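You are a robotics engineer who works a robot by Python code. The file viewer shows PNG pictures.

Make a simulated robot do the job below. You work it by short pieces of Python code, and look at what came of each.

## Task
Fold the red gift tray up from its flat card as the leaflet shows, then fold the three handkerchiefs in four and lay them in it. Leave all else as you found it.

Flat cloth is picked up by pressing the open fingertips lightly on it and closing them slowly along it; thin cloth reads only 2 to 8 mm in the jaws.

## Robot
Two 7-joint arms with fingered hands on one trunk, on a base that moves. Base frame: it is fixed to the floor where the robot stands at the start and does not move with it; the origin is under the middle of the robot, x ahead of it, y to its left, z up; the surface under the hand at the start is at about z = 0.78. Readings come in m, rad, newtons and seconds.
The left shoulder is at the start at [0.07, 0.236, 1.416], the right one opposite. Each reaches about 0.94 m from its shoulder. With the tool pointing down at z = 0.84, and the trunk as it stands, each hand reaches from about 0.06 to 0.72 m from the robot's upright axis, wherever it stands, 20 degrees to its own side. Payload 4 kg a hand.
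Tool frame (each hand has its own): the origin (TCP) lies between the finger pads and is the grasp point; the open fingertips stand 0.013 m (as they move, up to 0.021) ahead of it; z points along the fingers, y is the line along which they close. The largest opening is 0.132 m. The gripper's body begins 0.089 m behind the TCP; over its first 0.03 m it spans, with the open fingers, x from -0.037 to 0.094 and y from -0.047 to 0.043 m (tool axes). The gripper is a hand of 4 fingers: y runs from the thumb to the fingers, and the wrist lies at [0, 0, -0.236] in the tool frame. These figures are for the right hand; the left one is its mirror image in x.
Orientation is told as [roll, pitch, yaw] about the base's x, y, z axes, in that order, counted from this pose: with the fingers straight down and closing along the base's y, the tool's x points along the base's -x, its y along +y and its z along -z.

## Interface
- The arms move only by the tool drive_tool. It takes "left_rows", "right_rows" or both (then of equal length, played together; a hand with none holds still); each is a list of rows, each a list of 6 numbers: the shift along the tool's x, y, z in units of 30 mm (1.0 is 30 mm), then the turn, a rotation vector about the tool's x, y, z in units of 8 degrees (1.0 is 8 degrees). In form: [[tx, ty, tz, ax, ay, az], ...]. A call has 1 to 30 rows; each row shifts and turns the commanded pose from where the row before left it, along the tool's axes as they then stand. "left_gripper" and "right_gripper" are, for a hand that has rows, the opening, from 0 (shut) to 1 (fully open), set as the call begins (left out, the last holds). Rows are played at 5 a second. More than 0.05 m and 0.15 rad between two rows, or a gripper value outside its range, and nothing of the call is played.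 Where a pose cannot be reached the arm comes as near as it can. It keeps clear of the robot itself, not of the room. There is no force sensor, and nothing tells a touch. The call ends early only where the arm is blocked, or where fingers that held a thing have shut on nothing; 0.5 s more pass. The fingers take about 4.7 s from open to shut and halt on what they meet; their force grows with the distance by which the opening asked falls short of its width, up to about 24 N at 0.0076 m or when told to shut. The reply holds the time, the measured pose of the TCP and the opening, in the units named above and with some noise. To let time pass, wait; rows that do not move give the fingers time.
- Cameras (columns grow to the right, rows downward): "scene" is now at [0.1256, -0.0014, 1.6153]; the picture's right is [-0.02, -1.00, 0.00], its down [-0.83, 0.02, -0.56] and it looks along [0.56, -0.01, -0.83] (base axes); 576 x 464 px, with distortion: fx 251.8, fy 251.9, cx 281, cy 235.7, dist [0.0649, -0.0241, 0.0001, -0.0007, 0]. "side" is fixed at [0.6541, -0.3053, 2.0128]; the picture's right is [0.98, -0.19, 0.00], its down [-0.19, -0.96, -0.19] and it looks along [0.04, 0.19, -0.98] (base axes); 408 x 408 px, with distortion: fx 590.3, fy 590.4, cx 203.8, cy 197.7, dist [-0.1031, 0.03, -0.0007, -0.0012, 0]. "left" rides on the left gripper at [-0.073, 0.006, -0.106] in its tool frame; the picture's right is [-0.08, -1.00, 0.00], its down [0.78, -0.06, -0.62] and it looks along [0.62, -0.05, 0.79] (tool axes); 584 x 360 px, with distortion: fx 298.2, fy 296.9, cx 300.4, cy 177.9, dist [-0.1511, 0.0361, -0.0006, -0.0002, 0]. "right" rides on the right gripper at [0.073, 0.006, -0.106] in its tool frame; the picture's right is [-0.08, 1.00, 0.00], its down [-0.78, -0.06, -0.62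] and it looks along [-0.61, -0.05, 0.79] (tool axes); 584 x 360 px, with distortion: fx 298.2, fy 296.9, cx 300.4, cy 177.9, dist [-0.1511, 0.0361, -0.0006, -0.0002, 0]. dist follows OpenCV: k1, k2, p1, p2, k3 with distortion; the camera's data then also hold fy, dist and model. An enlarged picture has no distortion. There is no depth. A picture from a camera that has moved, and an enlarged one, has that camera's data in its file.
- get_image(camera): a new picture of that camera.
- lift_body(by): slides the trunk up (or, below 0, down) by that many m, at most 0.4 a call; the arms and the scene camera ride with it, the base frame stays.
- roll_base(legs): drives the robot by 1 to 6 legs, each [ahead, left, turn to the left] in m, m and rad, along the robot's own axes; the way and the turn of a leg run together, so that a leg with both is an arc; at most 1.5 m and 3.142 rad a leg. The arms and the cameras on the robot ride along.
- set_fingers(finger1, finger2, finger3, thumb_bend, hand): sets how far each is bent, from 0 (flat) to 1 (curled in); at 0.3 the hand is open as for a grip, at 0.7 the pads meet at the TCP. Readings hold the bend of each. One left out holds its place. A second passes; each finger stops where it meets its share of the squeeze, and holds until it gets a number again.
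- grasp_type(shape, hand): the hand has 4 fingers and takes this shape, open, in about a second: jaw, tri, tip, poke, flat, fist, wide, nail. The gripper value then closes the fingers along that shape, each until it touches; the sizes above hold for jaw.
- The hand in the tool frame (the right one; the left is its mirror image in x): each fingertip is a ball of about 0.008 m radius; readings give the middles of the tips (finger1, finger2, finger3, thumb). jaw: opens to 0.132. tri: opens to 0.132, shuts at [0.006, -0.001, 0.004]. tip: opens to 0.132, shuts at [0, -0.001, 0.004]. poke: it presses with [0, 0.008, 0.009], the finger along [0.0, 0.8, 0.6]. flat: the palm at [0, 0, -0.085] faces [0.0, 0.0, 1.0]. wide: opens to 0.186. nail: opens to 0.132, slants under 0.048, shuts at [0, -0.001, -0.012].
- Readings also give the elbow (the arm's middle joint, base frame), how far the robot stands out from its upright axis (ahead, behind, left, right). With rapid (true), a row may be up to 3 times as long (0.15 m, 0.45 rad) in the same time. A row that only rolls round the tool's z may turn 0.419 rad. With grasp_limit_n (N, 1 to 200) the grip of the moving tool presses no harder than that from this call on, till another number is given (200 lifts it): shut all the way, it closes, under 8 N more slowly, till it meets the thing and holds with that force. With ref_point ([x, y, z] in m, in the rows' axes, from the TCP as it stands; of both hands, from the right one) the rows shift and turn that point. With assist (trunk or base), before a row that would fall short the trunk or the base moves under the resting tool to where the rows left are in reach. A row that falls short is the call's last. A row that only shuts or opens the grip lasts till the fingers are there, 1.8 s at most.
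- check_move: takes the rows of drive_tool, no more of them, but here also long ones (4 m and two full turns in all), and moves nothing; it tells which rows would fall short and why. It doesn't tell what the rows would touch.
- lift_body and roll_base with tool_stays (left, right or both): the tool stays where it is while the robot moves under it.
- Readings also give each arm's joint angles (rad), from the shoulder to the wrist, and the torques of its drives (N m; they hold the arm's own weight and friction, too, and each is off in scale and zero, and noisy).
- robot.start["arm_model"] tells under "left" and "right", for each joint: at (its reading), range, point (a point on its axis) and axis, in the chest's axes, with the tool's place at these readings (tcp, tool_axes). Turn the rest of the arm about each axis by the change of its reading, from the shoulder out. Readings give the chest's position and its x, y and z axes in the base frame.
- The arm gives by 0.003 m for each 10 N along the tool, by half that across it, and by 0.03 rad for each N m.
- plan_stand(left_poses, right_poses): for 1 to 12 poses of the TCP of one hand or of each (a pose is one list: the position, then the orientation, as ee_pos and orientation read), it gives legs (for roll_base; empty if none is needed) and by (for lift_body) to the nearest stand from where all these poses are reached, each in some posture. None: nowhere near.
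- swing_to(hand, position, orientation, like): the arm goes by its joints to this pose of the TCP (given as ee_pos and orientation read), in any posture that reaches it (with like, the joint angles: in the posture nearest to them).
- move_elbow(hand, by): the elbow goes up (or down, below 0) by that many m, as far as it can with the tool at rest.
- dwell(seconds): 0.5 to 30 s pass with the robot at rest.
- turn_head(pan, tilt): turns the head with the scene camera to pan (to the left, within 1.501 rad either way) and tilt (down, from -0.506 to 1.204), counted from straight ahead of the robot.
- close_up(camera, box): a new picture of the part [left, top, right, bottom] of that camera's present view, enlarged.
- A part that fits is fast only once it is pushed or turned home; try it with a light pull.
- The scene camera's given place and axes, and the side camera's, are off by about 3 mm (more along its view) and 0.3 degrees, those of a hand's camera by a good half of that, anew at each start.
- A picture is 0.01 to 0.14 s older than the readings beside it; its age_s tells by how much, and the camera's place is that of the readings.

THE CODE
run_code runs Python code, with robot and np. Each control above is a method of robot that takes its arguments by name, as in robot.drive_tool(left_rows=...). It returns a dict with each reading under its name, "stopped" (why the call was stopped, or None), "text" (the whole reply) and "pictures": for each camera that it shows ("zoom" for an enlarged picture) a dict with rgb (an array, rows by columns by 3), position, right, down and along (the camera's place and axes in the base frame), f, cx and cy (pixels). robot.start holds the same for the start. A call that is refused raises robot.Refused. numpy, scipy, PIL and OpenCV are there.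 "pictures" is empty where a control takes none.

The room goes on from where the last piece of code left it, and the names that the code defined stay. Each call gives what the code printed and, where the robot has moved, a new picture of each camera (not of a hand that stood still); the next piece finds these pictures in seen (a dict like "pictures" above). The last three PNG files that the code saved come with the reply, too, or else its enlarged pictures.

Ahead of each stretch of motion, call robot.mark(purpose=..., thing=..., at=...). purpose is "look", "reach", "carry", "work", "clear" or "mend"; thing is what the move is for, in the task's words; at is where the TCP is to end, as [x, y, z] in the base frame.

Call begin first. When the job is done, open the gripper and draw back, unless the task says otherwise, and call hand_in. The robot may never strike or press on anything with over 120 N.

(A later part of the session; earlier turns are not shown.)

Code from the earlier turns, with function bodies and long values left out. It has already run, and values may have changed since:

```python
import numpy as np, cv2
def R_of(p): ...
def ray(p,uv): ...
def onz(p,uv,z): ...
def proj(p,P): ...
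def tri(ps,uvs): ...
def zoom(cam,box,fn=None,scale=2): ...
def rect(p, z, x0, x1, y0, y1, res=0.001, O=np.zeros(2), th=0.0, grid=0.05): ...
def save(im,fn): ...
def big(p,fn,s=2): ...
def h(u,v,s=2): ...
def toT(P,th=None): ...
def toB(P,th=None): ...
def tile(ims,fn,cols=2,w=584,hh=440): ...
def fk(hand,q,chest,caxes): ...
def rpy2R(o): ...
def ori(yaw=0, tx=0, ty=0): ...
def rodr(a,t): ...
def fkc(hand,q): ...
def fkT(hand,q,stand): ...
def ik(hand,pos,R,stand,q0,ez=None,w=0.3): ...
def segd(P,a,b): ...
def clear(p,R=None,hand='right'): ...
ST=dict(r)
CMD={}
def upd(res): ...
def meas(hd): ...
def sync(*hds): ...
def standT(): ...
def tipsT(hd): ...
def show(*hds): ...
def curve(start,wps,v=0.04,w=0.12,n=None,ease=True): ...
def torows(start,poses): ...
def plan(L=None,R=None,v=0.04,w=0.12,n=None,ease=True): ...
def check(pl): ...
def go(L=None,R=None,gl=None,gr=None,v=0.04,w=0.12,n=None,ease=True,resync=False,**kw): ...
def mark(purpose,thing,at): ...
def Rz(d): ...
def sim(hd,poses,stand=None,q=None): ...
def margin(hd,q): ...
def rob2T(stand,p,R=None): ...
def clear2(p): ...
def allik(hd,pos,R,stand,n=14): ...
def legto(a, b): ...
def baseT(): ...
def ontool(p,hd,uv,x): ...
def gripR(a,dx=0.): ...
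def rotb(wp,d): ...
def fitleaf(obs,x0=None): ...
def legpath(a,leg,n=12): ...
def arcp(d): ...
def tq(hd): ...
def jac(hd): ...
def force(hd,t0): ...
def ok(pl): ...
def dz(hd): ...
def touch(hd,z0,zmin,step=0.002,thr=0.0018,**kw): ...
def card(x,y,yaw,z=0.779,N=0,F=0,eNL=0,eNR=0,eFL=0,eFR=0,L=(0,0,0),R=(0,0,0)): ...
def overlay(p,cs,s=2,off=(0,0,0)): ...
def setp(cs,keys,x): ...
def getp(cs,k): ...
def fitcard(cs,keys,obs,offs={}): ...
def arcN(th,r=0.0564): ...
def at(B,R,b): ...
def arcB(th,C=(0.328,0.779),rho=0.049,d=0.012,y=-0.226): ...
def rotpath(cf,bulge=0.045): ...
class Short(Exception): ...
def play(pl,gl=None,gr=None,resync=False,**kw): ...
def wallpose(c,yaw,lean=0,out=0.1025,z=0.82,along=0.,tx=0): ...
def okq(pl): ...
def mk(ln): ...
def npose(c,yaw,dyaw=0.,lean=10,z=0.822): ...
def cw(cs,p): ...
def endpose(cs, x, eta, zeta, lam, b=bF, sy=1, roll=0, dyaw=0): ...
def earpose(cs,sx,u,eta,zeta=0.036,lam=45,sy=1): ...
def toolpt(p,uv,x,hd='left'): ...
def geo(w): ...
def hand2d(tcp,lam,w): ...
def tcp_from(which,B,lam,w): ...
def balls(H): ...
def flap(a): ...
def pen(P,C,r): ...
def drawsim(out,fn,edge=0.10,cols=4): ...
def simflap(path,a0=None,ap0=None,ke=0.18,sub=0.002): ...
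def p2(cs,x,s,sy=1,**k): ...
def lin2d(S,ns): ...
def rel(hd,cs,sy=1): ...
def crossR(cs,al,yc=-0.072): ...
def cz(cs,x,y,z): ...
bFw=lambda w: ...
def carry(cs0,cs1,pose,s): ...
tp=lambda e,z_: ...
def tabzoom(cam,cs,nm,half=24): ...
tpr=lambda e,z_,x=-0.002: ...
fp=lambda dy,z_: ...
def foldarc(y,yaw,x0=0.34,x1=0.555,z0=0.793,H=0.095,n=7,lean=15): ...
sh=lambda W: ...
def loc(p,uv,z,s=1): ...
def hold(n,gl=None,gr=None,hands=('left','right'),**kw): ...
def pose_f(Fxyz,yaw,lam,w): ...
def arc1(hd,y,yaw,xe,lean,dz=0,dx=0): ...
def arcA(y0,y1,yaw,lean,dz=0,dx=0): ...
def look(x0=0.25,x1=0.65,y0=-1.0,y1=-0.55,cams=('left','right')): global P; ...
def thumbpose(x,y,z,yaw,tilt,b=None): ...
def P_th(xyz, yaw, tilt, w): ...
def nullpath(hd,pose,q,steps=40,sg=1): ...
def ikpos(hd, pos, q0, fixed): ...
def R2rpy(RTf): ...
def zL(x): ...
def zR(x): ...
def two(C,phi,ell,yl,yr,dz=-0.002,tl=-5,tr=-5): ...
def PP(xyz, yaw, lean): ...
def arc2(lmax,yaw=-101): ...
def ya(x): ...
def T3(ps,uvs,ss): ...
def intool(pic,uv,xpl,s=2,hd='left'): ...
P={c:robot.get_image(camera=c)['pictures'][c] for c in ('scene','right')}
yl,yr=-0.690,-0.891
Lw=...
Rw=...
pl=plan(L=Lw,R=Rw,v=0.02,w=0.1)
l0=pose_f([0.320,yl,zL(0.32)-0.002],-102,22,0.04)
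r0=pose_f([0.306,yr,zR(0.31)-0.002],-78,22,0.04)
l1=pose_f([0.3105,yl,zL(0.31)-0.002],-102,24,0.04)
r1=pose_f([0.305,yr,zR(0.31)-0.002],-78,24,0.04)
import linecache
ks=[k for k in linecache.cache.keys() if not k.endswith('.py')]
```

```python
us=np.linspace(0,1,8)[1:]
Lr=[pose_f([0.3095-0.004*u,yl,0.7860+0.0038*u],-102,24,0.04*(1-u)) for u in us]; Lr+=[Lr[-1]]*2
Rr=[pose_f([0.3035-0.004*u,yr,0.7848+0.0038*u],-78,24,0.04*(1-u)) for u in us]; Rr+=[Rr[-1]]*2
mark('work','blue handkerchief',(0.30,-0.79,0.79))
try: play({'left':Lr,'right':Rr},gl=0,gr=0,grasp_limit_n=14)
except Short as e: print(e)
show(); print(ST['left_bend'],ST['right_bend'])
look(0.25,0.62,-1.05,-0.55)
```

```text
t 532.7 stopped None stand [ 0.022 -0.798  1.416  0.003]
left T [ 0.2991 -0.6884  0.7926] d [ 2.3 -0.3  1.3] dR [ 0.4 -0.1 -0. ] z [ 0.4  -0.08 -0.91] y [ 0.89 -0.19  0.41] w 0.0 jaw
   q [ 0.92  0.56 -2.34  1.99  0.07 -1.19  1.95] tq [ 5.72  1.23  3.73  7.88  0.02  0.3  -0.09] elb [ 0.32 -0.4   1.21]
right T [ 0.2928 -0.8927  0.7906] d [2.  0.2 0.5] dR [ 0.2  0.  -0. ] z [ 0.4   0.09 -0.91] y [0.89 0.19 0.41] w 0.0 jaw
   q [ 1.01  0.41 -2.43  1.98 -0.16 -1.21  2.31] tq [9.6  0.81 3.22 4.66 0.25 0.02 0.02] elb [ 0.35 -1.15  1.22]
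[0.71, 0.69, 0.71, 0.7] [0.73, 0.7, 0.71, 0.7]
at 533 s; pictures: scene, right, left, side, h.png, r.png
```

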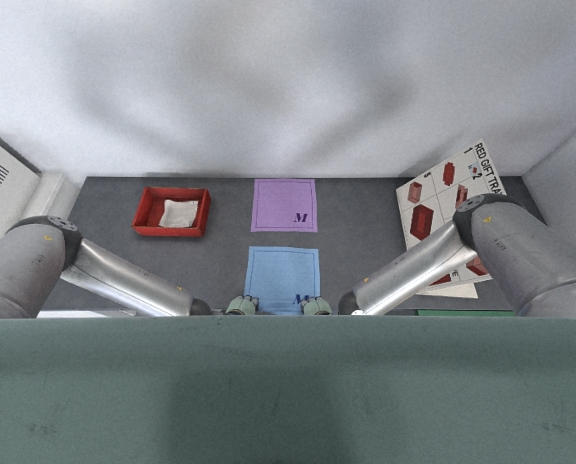

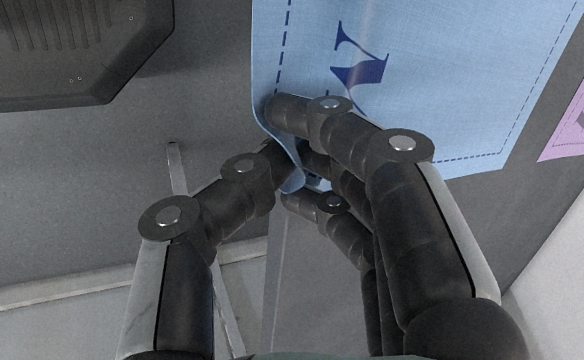

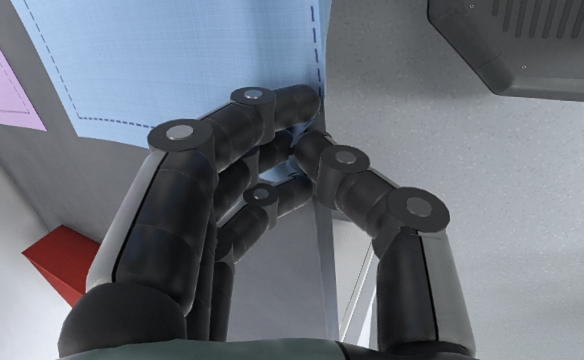

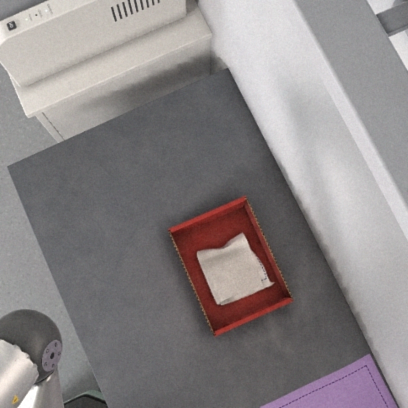

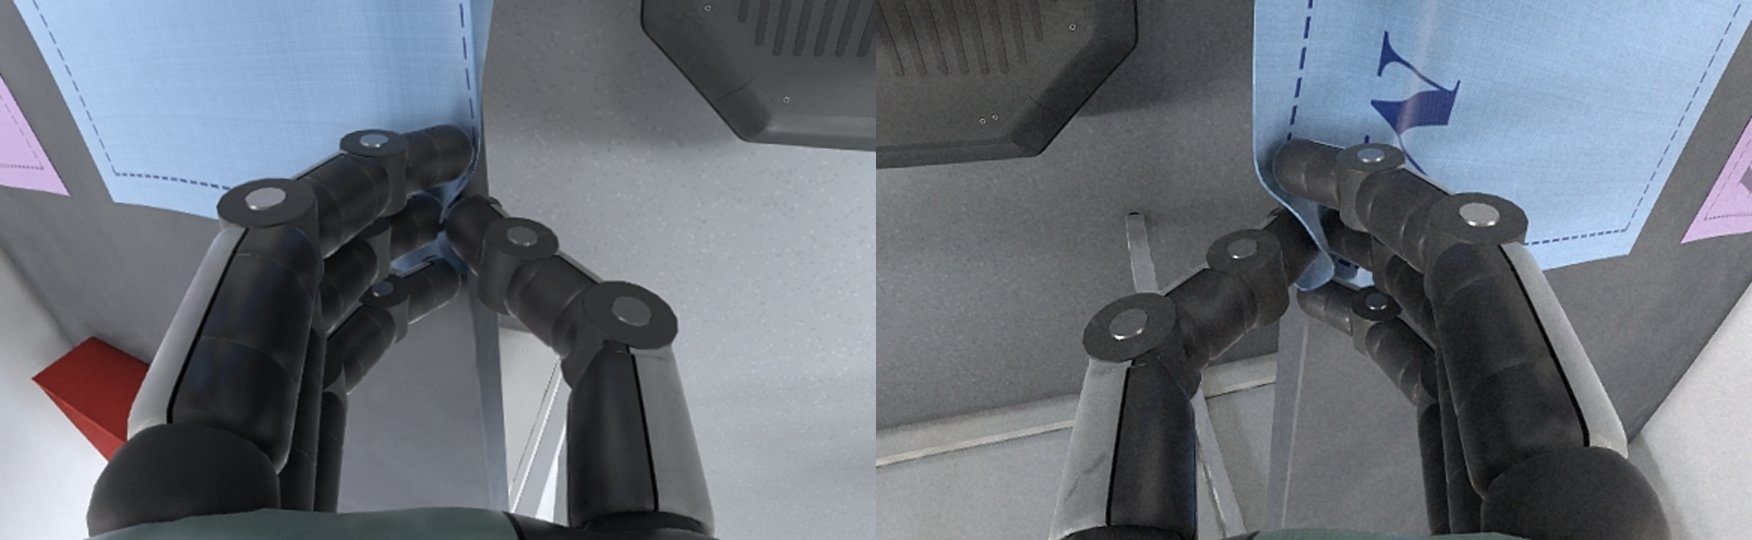

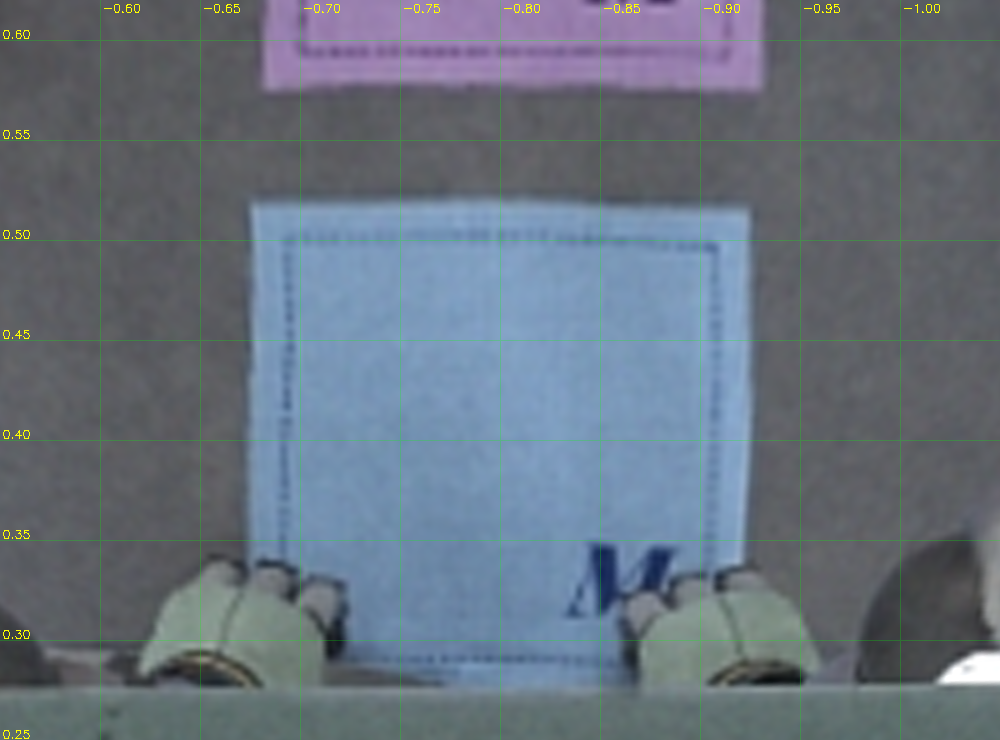

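```python
try: go(L=[PP([0.303,-0.689,0.806],-102,-22)],R=[PP([0.297,-0.892,0.804],-78,-22)],n=3,ease=False)
except Short as e: print(e)
print(ST['left_bend'],ST['right_bend'])
upd(robot.set_fingers(finger1=0.66,finger3=0.66,hand='left')); upd(robot.set_fingers(finger1=0.66,finger3=0.66,hand='right'))
show(); print(ST['left_bend'],ST['right_bend'])
look(0.25,0.62,-1.05,-0.55)
```

```text
[0.73, 0.67, 0.76, 0.7] [0.74, 0.69, 0.76, 0.7]
t 537.5 stopped None stand [ 0.022 -0.798  1.416  0.003]
left T [ 0.3034 -0.6882  0.8097] d [ 1.2  0.7 -0.8] dR [ 0.1 -0.1 -0. ] z [ 0.37 -0.08 -0.93] y [ 0.91 -0.19  0.38] w 0.0151 fingers
   q [ 0.86  0.65 -2.16  2.05 -0.14 -1.19  1.96] tq [ 6.56  1.58  5.51  8.9   0.51  0.11 -0.11] elb [ 0.3  -0.37  1.21]
right T [ 0.2981 -0.8921  0.8084] d [ 1.8  0.1 -0.1] dR [ 0.1  0.1 -0.1] z [ 0.36  0.08 -0.93] y [0.91 0.19 0.37] w 0.0133 fingers
   q [ 0.96  0.52 -2.24  2.03 -0.35 -1.2   2.3 ] tq [10.52  0.9   4.19  5.43  0.42 -0.25  0.02] elb [ 0.33 -1.18  1.22]
[0.66, 0.67, 0.66, 0.7] [0.69, 0.69, 0.7, 0.7]
at 538 s; pictures: scene, right, left, side, h.png, r.png
```

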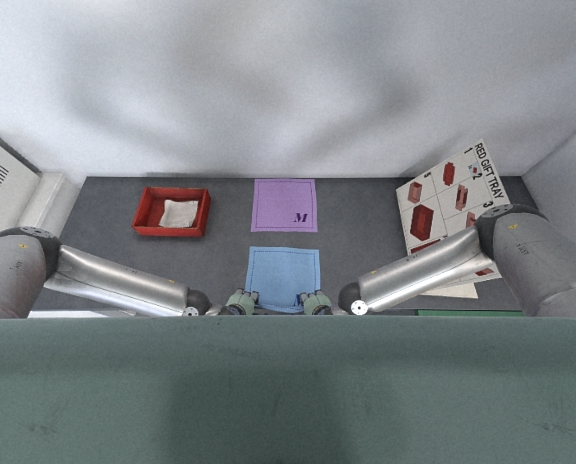

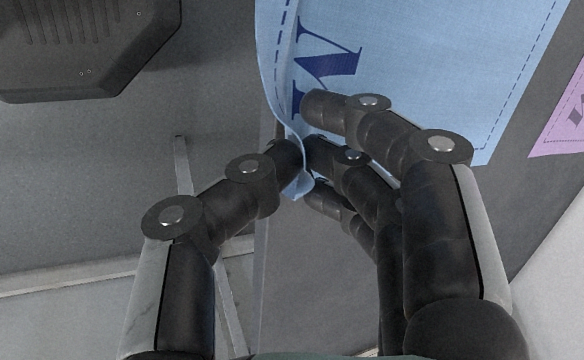

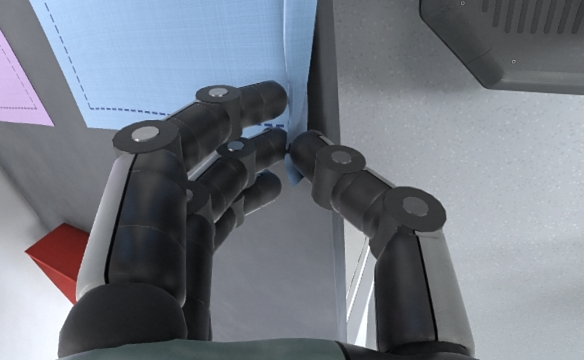

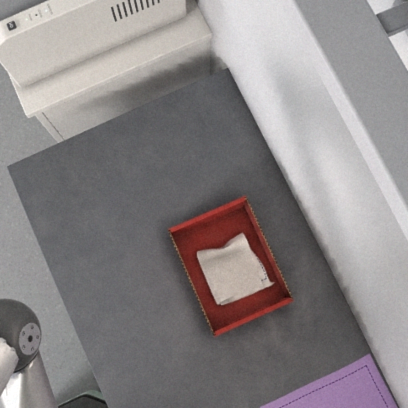

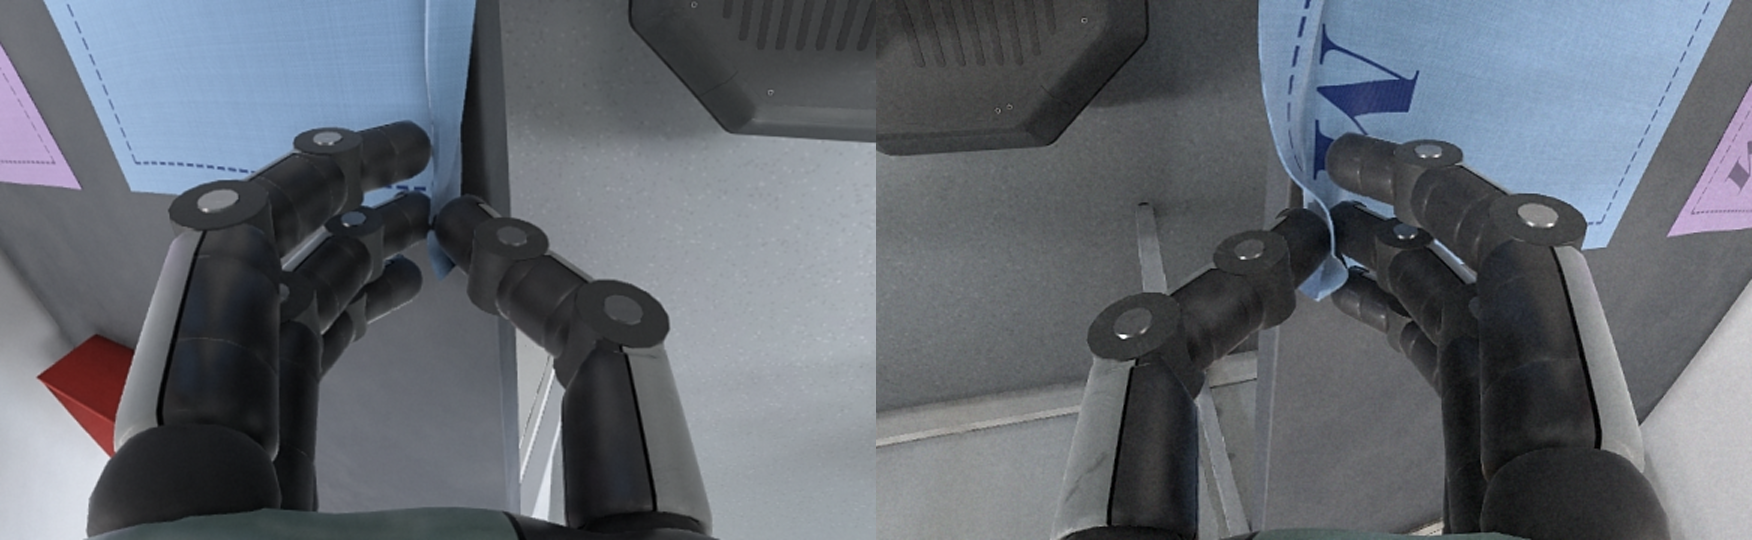

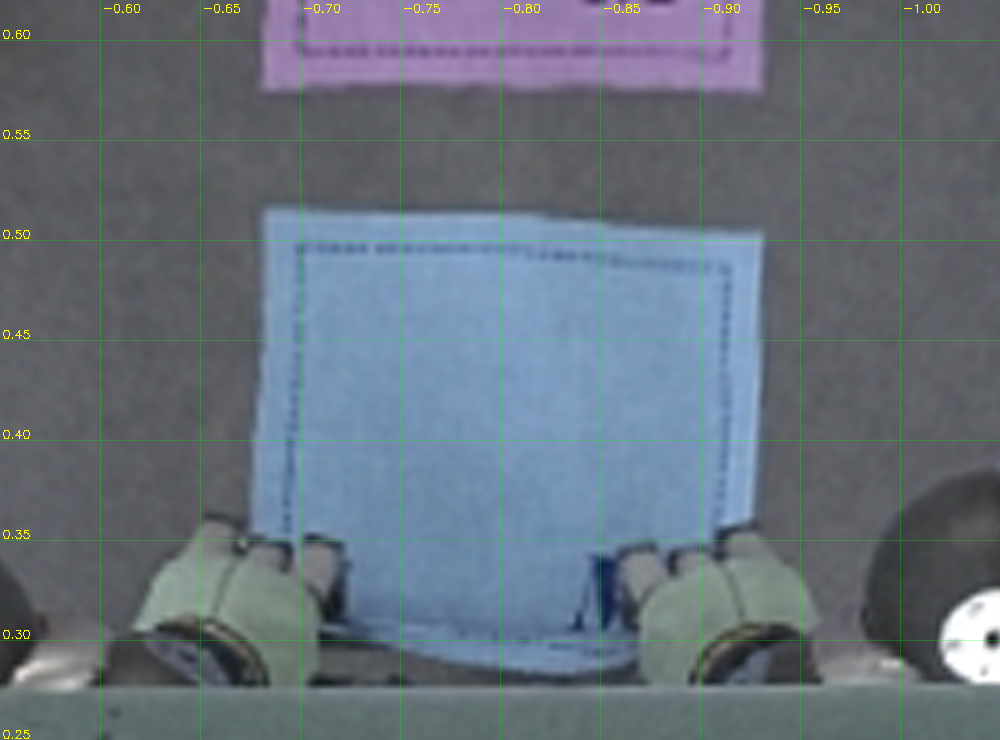

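```python
mark('work','blue handkerchief',(0.40,-0.80,0.886))
WL=[PP([0.308,-0.689,0.838],-100,-16),PP([0.336,-0.690,0.872],-97,-5),PP([0.388,-0.693,0.887],-94,8),PP([0.42,-0.695,0.885],-92,15)]
WR=[PP([0.301,-0.894,0.834],-80,-16),PP([0.327,-0.897,0.866],-83,-5),PP([0.375,-0.900,0.879],-86,8),PP([0.404,-0.903,0.877],-88,15)]
pl=plan(L=WL,R=WR,v=0.016,w=0.09); print(len(pl['left']),okq(pl))
try: play(pl)
except Short as e: print(e)
show(); print(ST['left_bend'],ST['right_bend'])
look(0.25,0.62,-1.05,-0.55); zs=zoom('scene',(215,215,355,325),'z.png',2)
```

```text
12 (True, '')
t 540.5 stopped None stand [ 0.024 -0.798  1.417  0.003]
left T [ 0.4235 -0.6951  0.8888] d [ 1.4  0.  -0.3] dR [-0.3  0.3  0. ] z [-0.26  0.   -0.96] y [ 0.96 -0.03 -0.26] w 0.0151 fingers
   q [ 1.23  0.4  -1.79  1.56 -1.32 -0.08  2.7 ] tq [13.17  0.33 10.38  2.58 -0.5   0.13 -0.04] elb [ 0.4  -0.46  1.3 ]
right T [ 0.4078 -0.9021  0.8805] d [ 1.7  0.8 -0.6] dR [ 0.2  0.1 -0.1] z [-0.26 -0.01 -0.97] y [ 0.96  0.03 -0.26] w 0.0159 fingers
   q [ 1.21  0.42 -1.81  1.61 -1.29 -0.1   2.73] tq [17.26  1.18  6.91  1.85 -0.51  0.02  0.07] elb [ 0.4  -1.15  1.29]
[0.66, 0.67, 0.66, 0.7] [0.66, 0.68, 0.66, 0.71]
at 541 s; pictures: scene, right, left, side, h.png, r.png, z.png
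```

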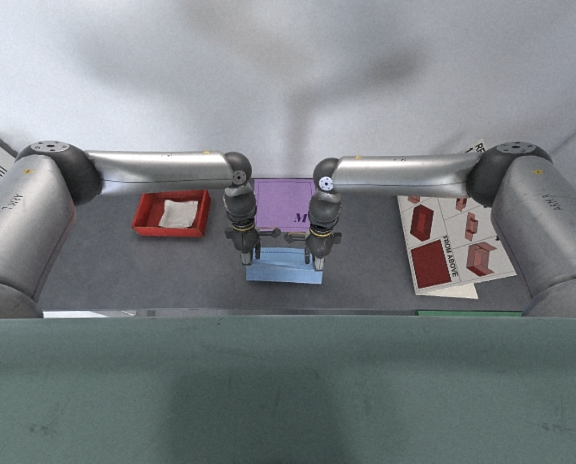

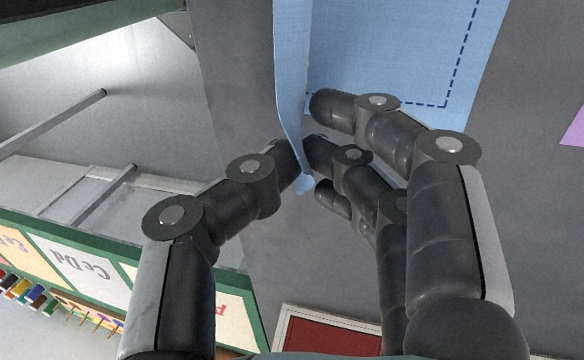

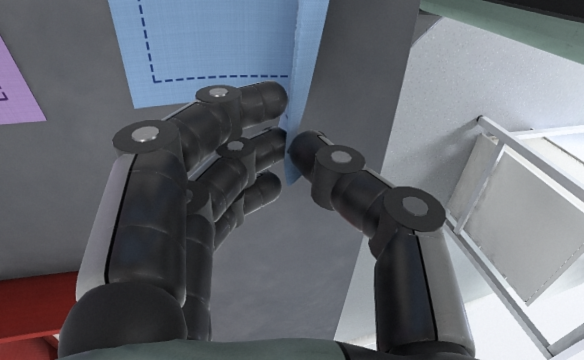

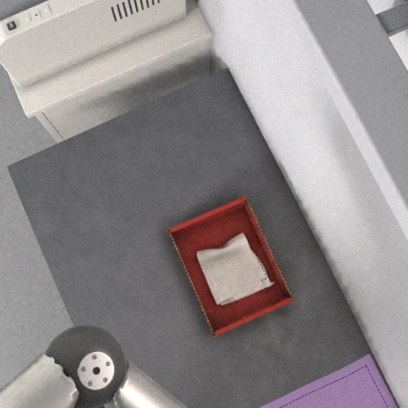

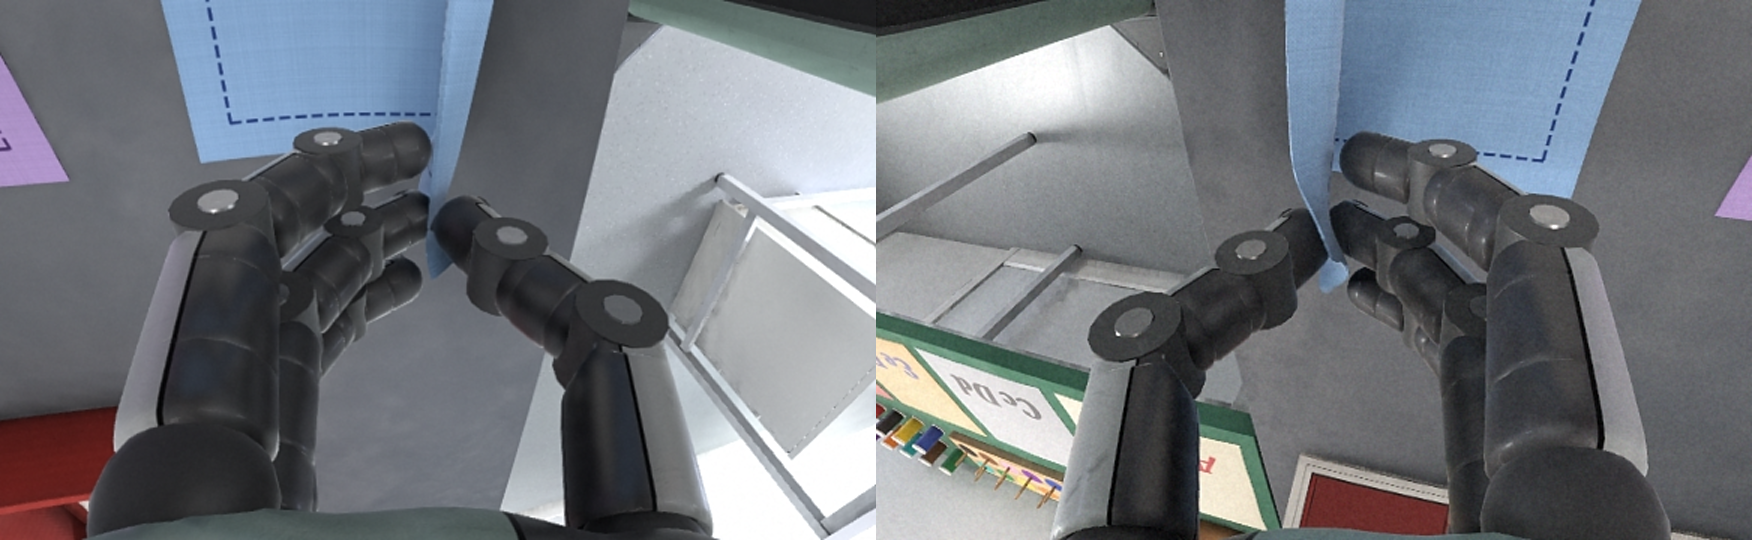

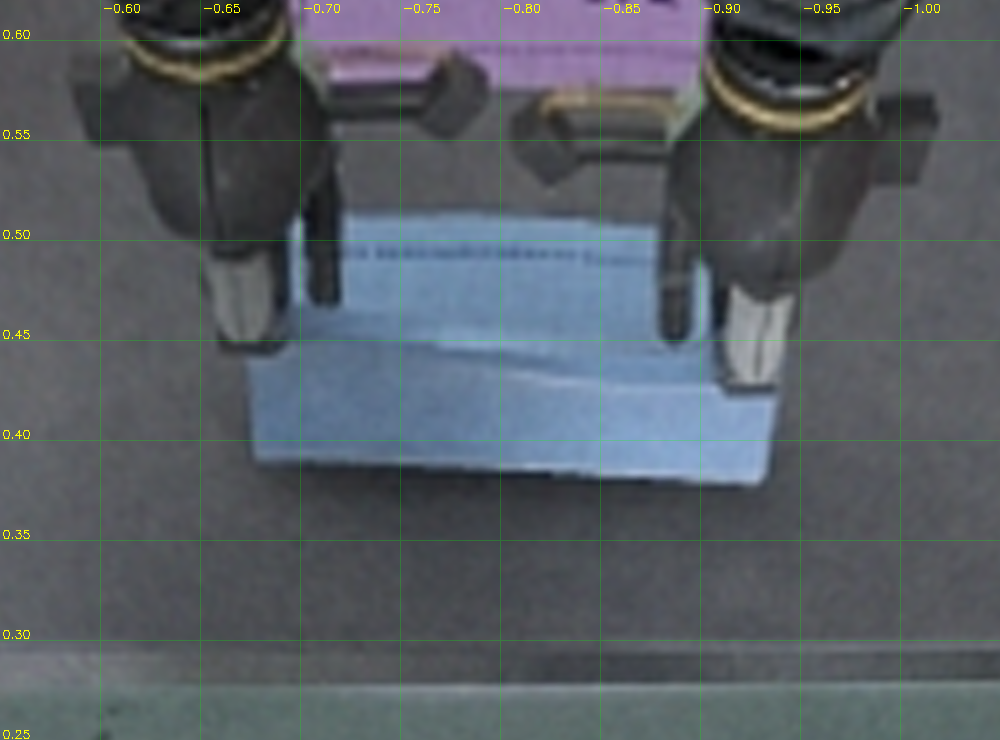

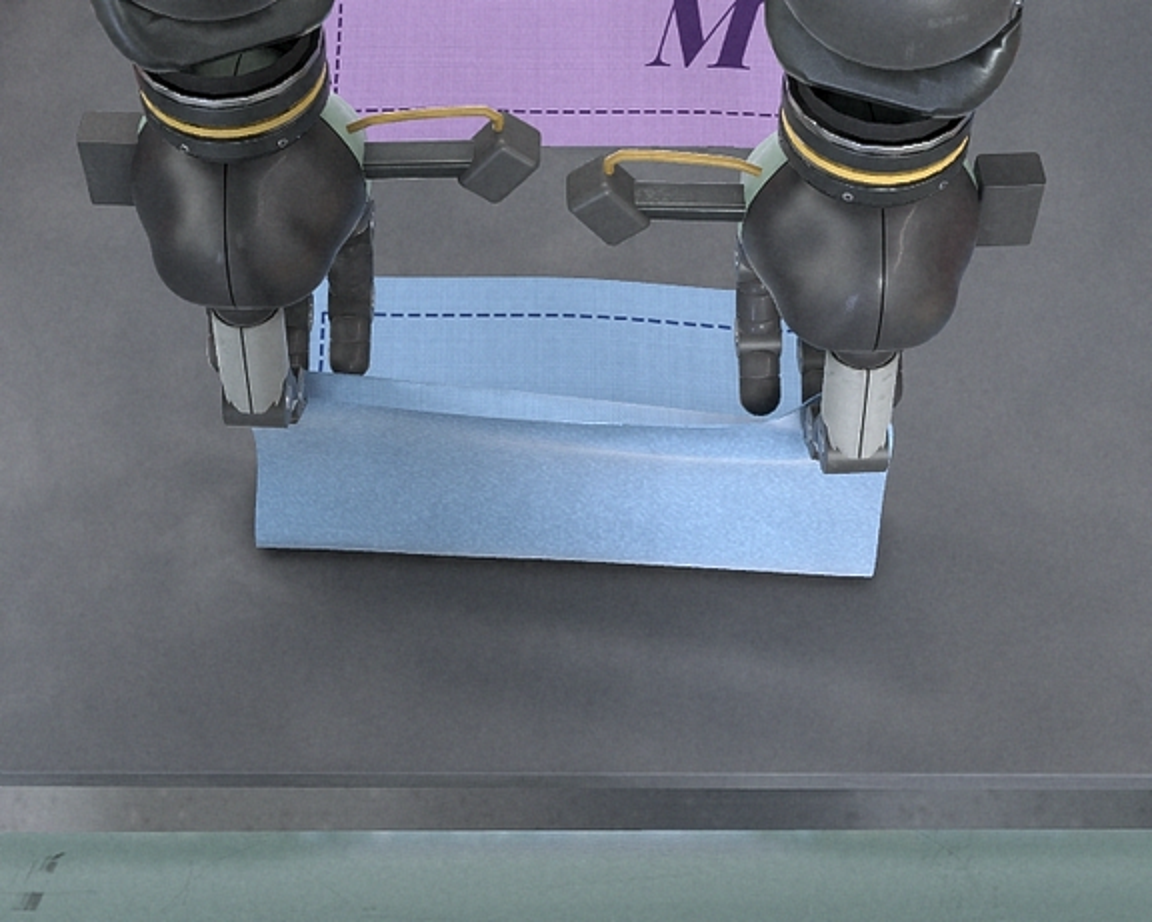

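```python
print(loc(P['left'],(201,162),0.780,1.5),loc(P['right'],(1573-876,197),0.7765,1.5))
st=standT(); c0=dict(CMD)
r=upd(robot.roll_base(legs=[legto((st[0],st[1],st[3]),(0.11,-0.797,0.0))],tool_stays='both')); print(r['stopped'])
show(); sync()
look(0.25,0.62,-1.05,-0.55)
```

```text
[ 0.5159 -0.6793  0.78  ] [ 0.5013 -0.9357  0.7765]
None
t 543.4 stopped None stand [ 0.108 -0.797  1.417  0.   ]
left T [ 0.4224 -0.6949  0.8888] d [ 0.2  0.2 -0.3] dR [ 0.2  0.1 -0.2] z [-0.26  0.01 -0.97] y [ 0.96 -0.04 -0.26] w 0.0151 fingers
   q [ 1.16  0.46 -1.82  1.84 -1.32 -0.21  2.91] tq [11.43  0.73  8.44  3.57 -0.89  0.26 -0.13] elb [ 0.47 -0.43  1.28]
right T [ 0.4068 -0.9025  0.8808] d [ 0.6  0.4 -0.3] dR [ 0.2  0.1 -0.3] z [-0.26 -0.   -0.97] y [ 0.96  0.03 -0.26] w 0.0159 fingers
   q [ 1.15  0.48 -1.84  1.88 -1.29 -0.24  2.92] tq [15.79  1.    5.79  2.45 -0.69  0.21 -0.04] elb [ 0.46 -1.17  1.28]
at 543 s; pictures: scene, side, h.png, r.png
```

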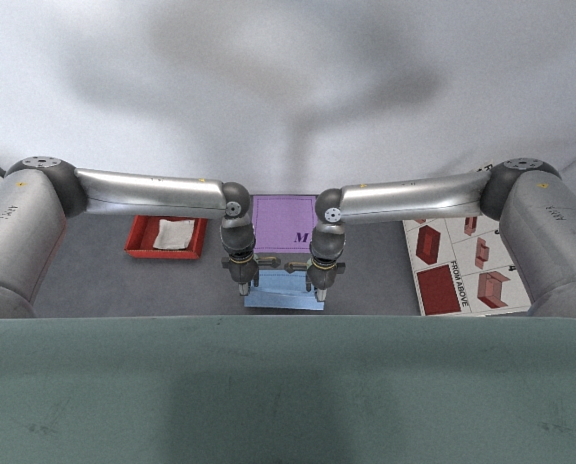

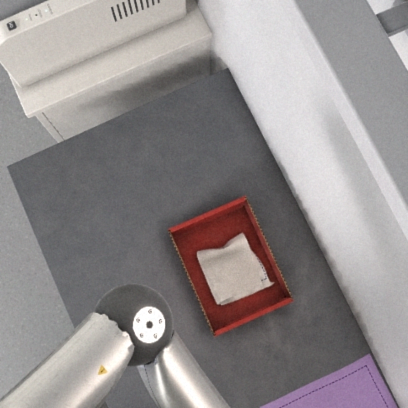

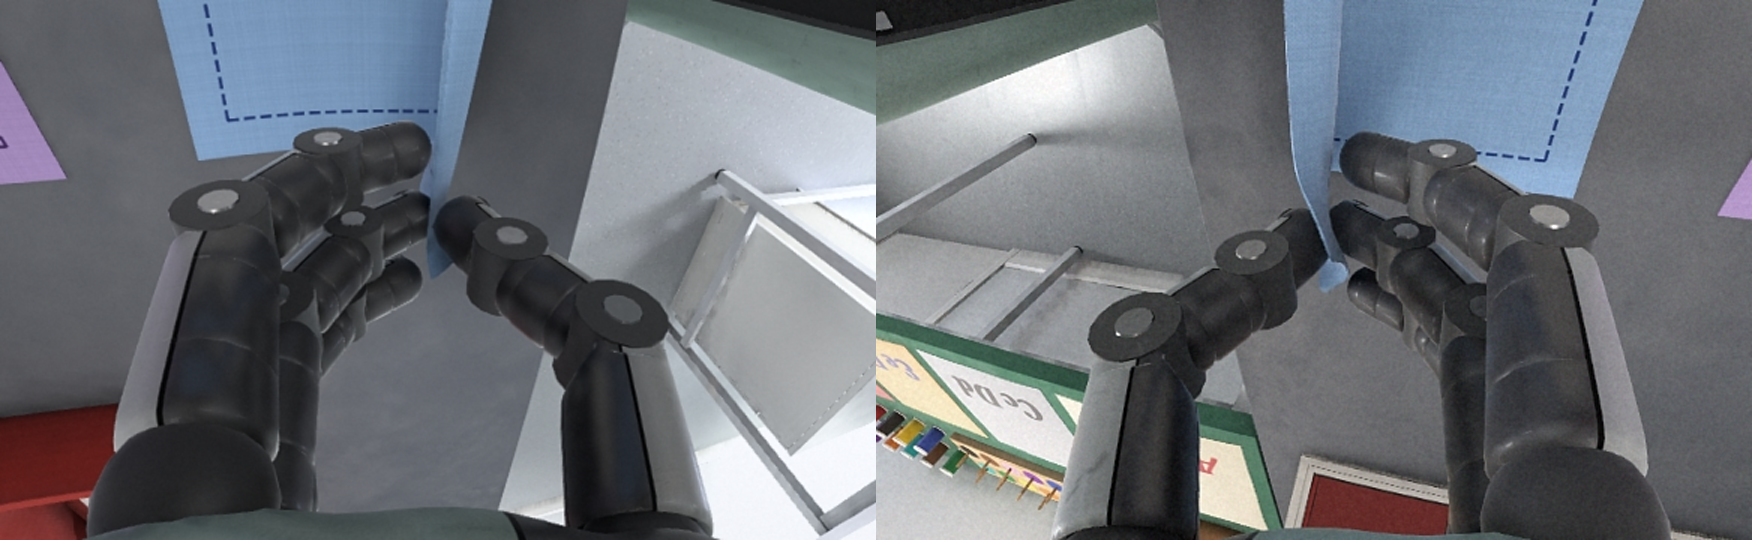

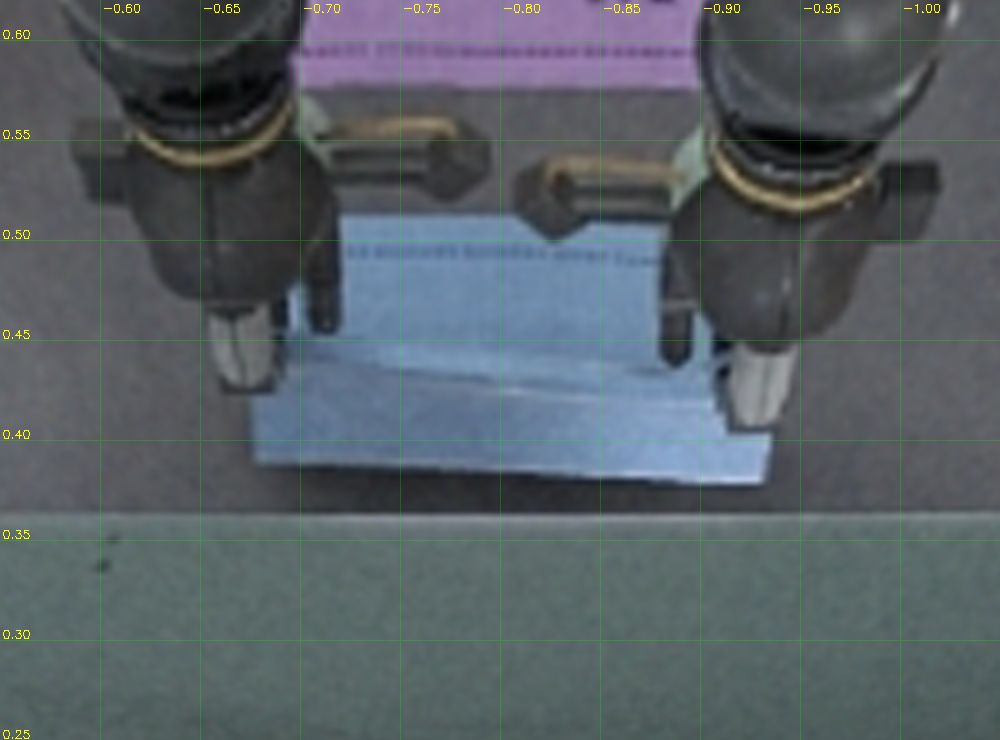

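```python
WL=[PP([0.452,-0.697,0.873],-92,21),PP([0.484,-0.699,0.844],-91,30),PP([0.501,-0.700,0.808],-91,36)]
WR=[PP([0.434,-0.905,0.866],-90,21),PP([0.464,-0.908,0.839],-92,30),PP([0.481,-0.910,0.805],-93,36)]
pl=plan(L=WL,R=WR,v=0.014,w=0.08); print(len(pl['left']),okq(pl))
mark('work','blue handkerchief',(0.49,-0.80,0.81))
try: play(pl)
except Short as e: print(e)
show(); print(ST['left_bend'],ST['right_bend'])
look(0.3,0.62,-1.05,-0.55); zs=zoom('scene',(225,235,345,325),'z.png',2)
```

```text
10 (True, '')
t 545.9 stopped None stand [ 0.109 -0.798  1.417  0.   ]
left T [ 0.5057 -0.7015  0.8105] d [ 1.2 -1.5 -0.6] dR [0.2 0.1 0.3] z [-0.59  0.01 -0.81] y [ 0.81 -0.01 -0.59] w 0.0151 fingers
   q [ 1.12 -0.07 -2.2   0.62 -1.32  0.61  2.27] tq [14.62 -0.62  4.11 -2.26 -1.13  0.06 -0.11] elb [ 0.48 -0.61  1.25]
right T [ 0.4854 -0.9103  0.8078] d [ 0.9 -0.1 -0.3] dR [-0.   0.2  0.1] z [-0.59  0.03 -0.81] y [ 0.81 -0.04 -0.59] w 0.0157 fingers
   q [ 1.13  0.1  -2.09  0.86 -1.28  0.48  2.4 ] tq [18.82 -0.78  3.16 -0.83 -1.11  0.04 -0.01] elb [ 0.48 -1.04  1.25]
[0.66, 0.67, 0.66, 0.7] [0.66, 0.68, 0.66, 0.71]
at 546 s; pictures: scene, right, left, side, h.png, r.png, z.png
```

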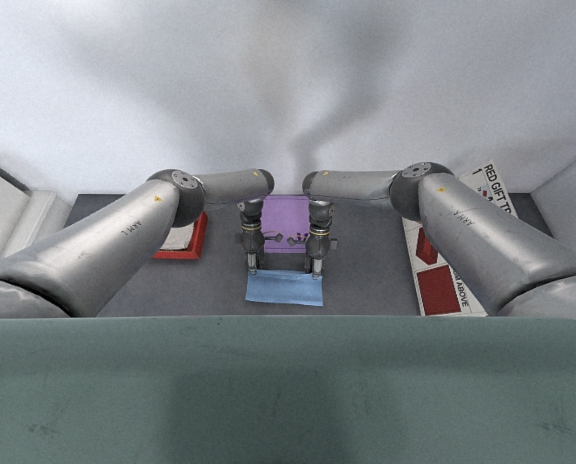

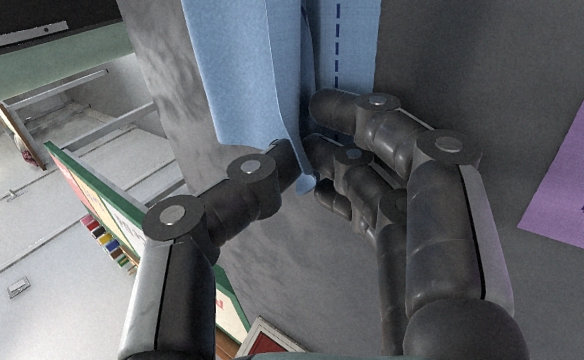

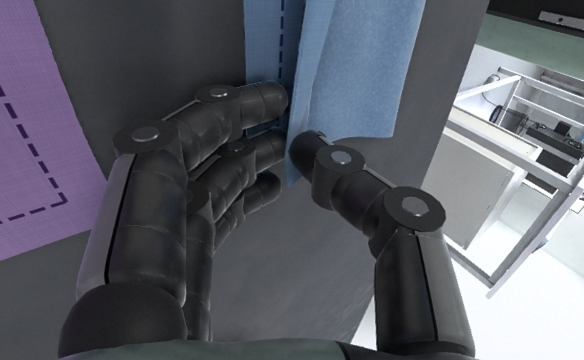

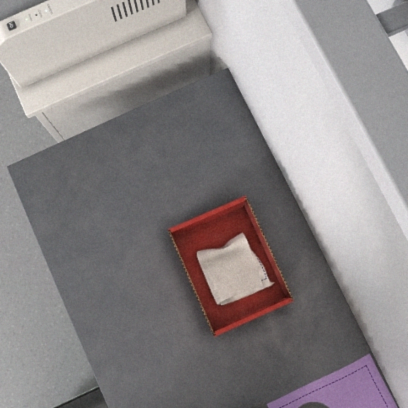

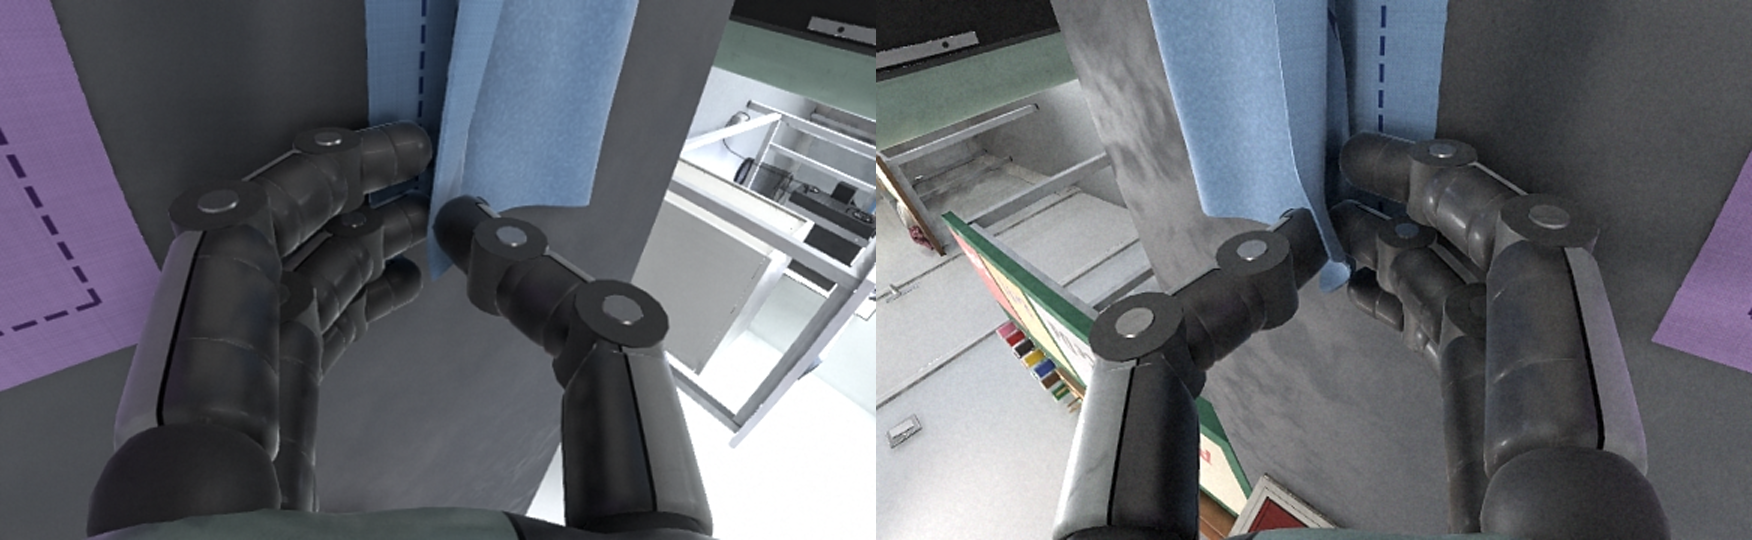

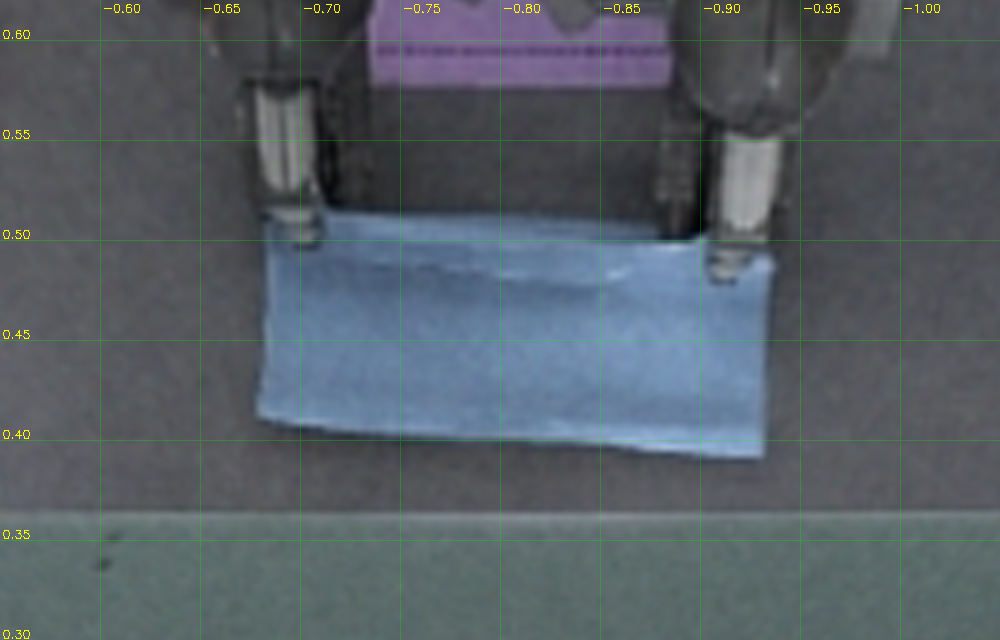

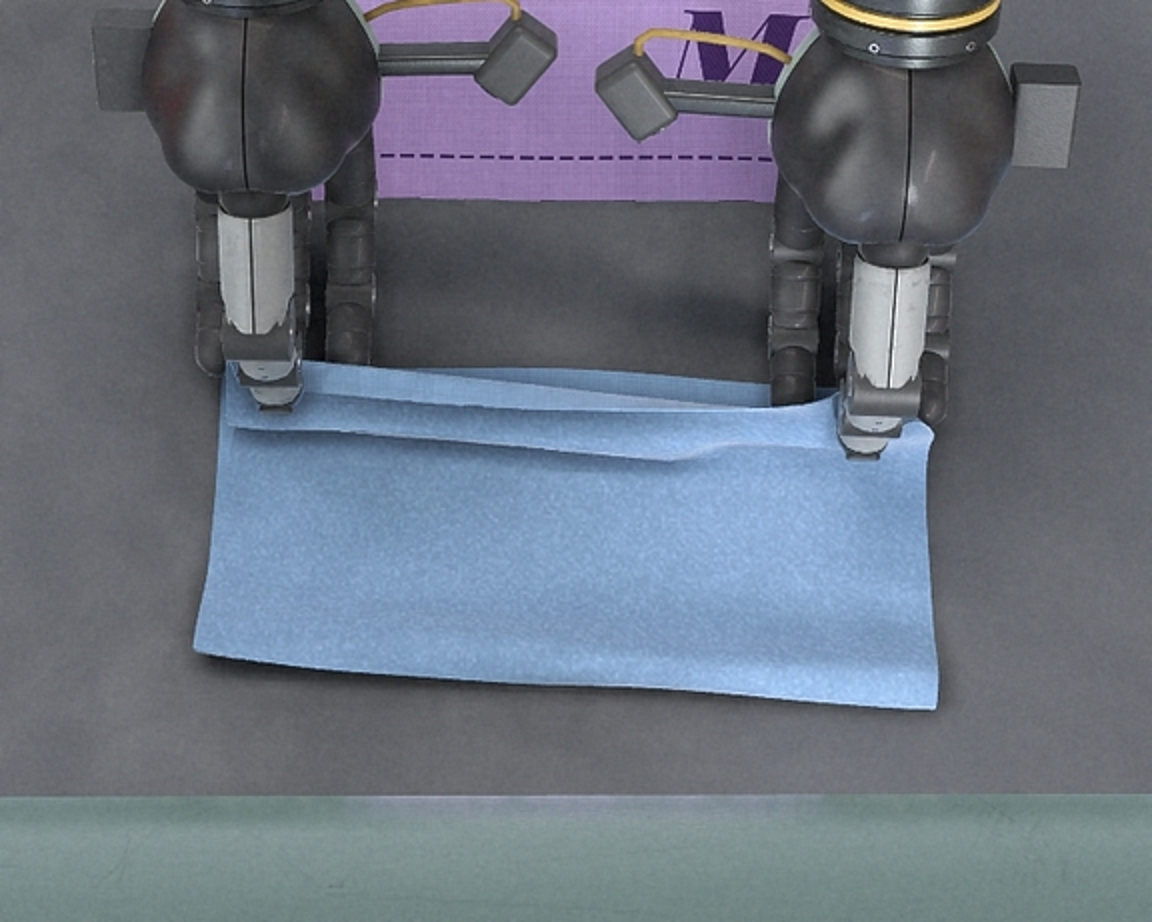

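```python
za=zoom('left',(220,0,420,210),'za.png',2); zb=zoom('scene',(238,258,290,308),'zb.png',2); zc=zoom('right',(170,0,390,210),'zc.png',2)
```

```text
at 546 s; pictures: za.png, zb.png, zc.png
```

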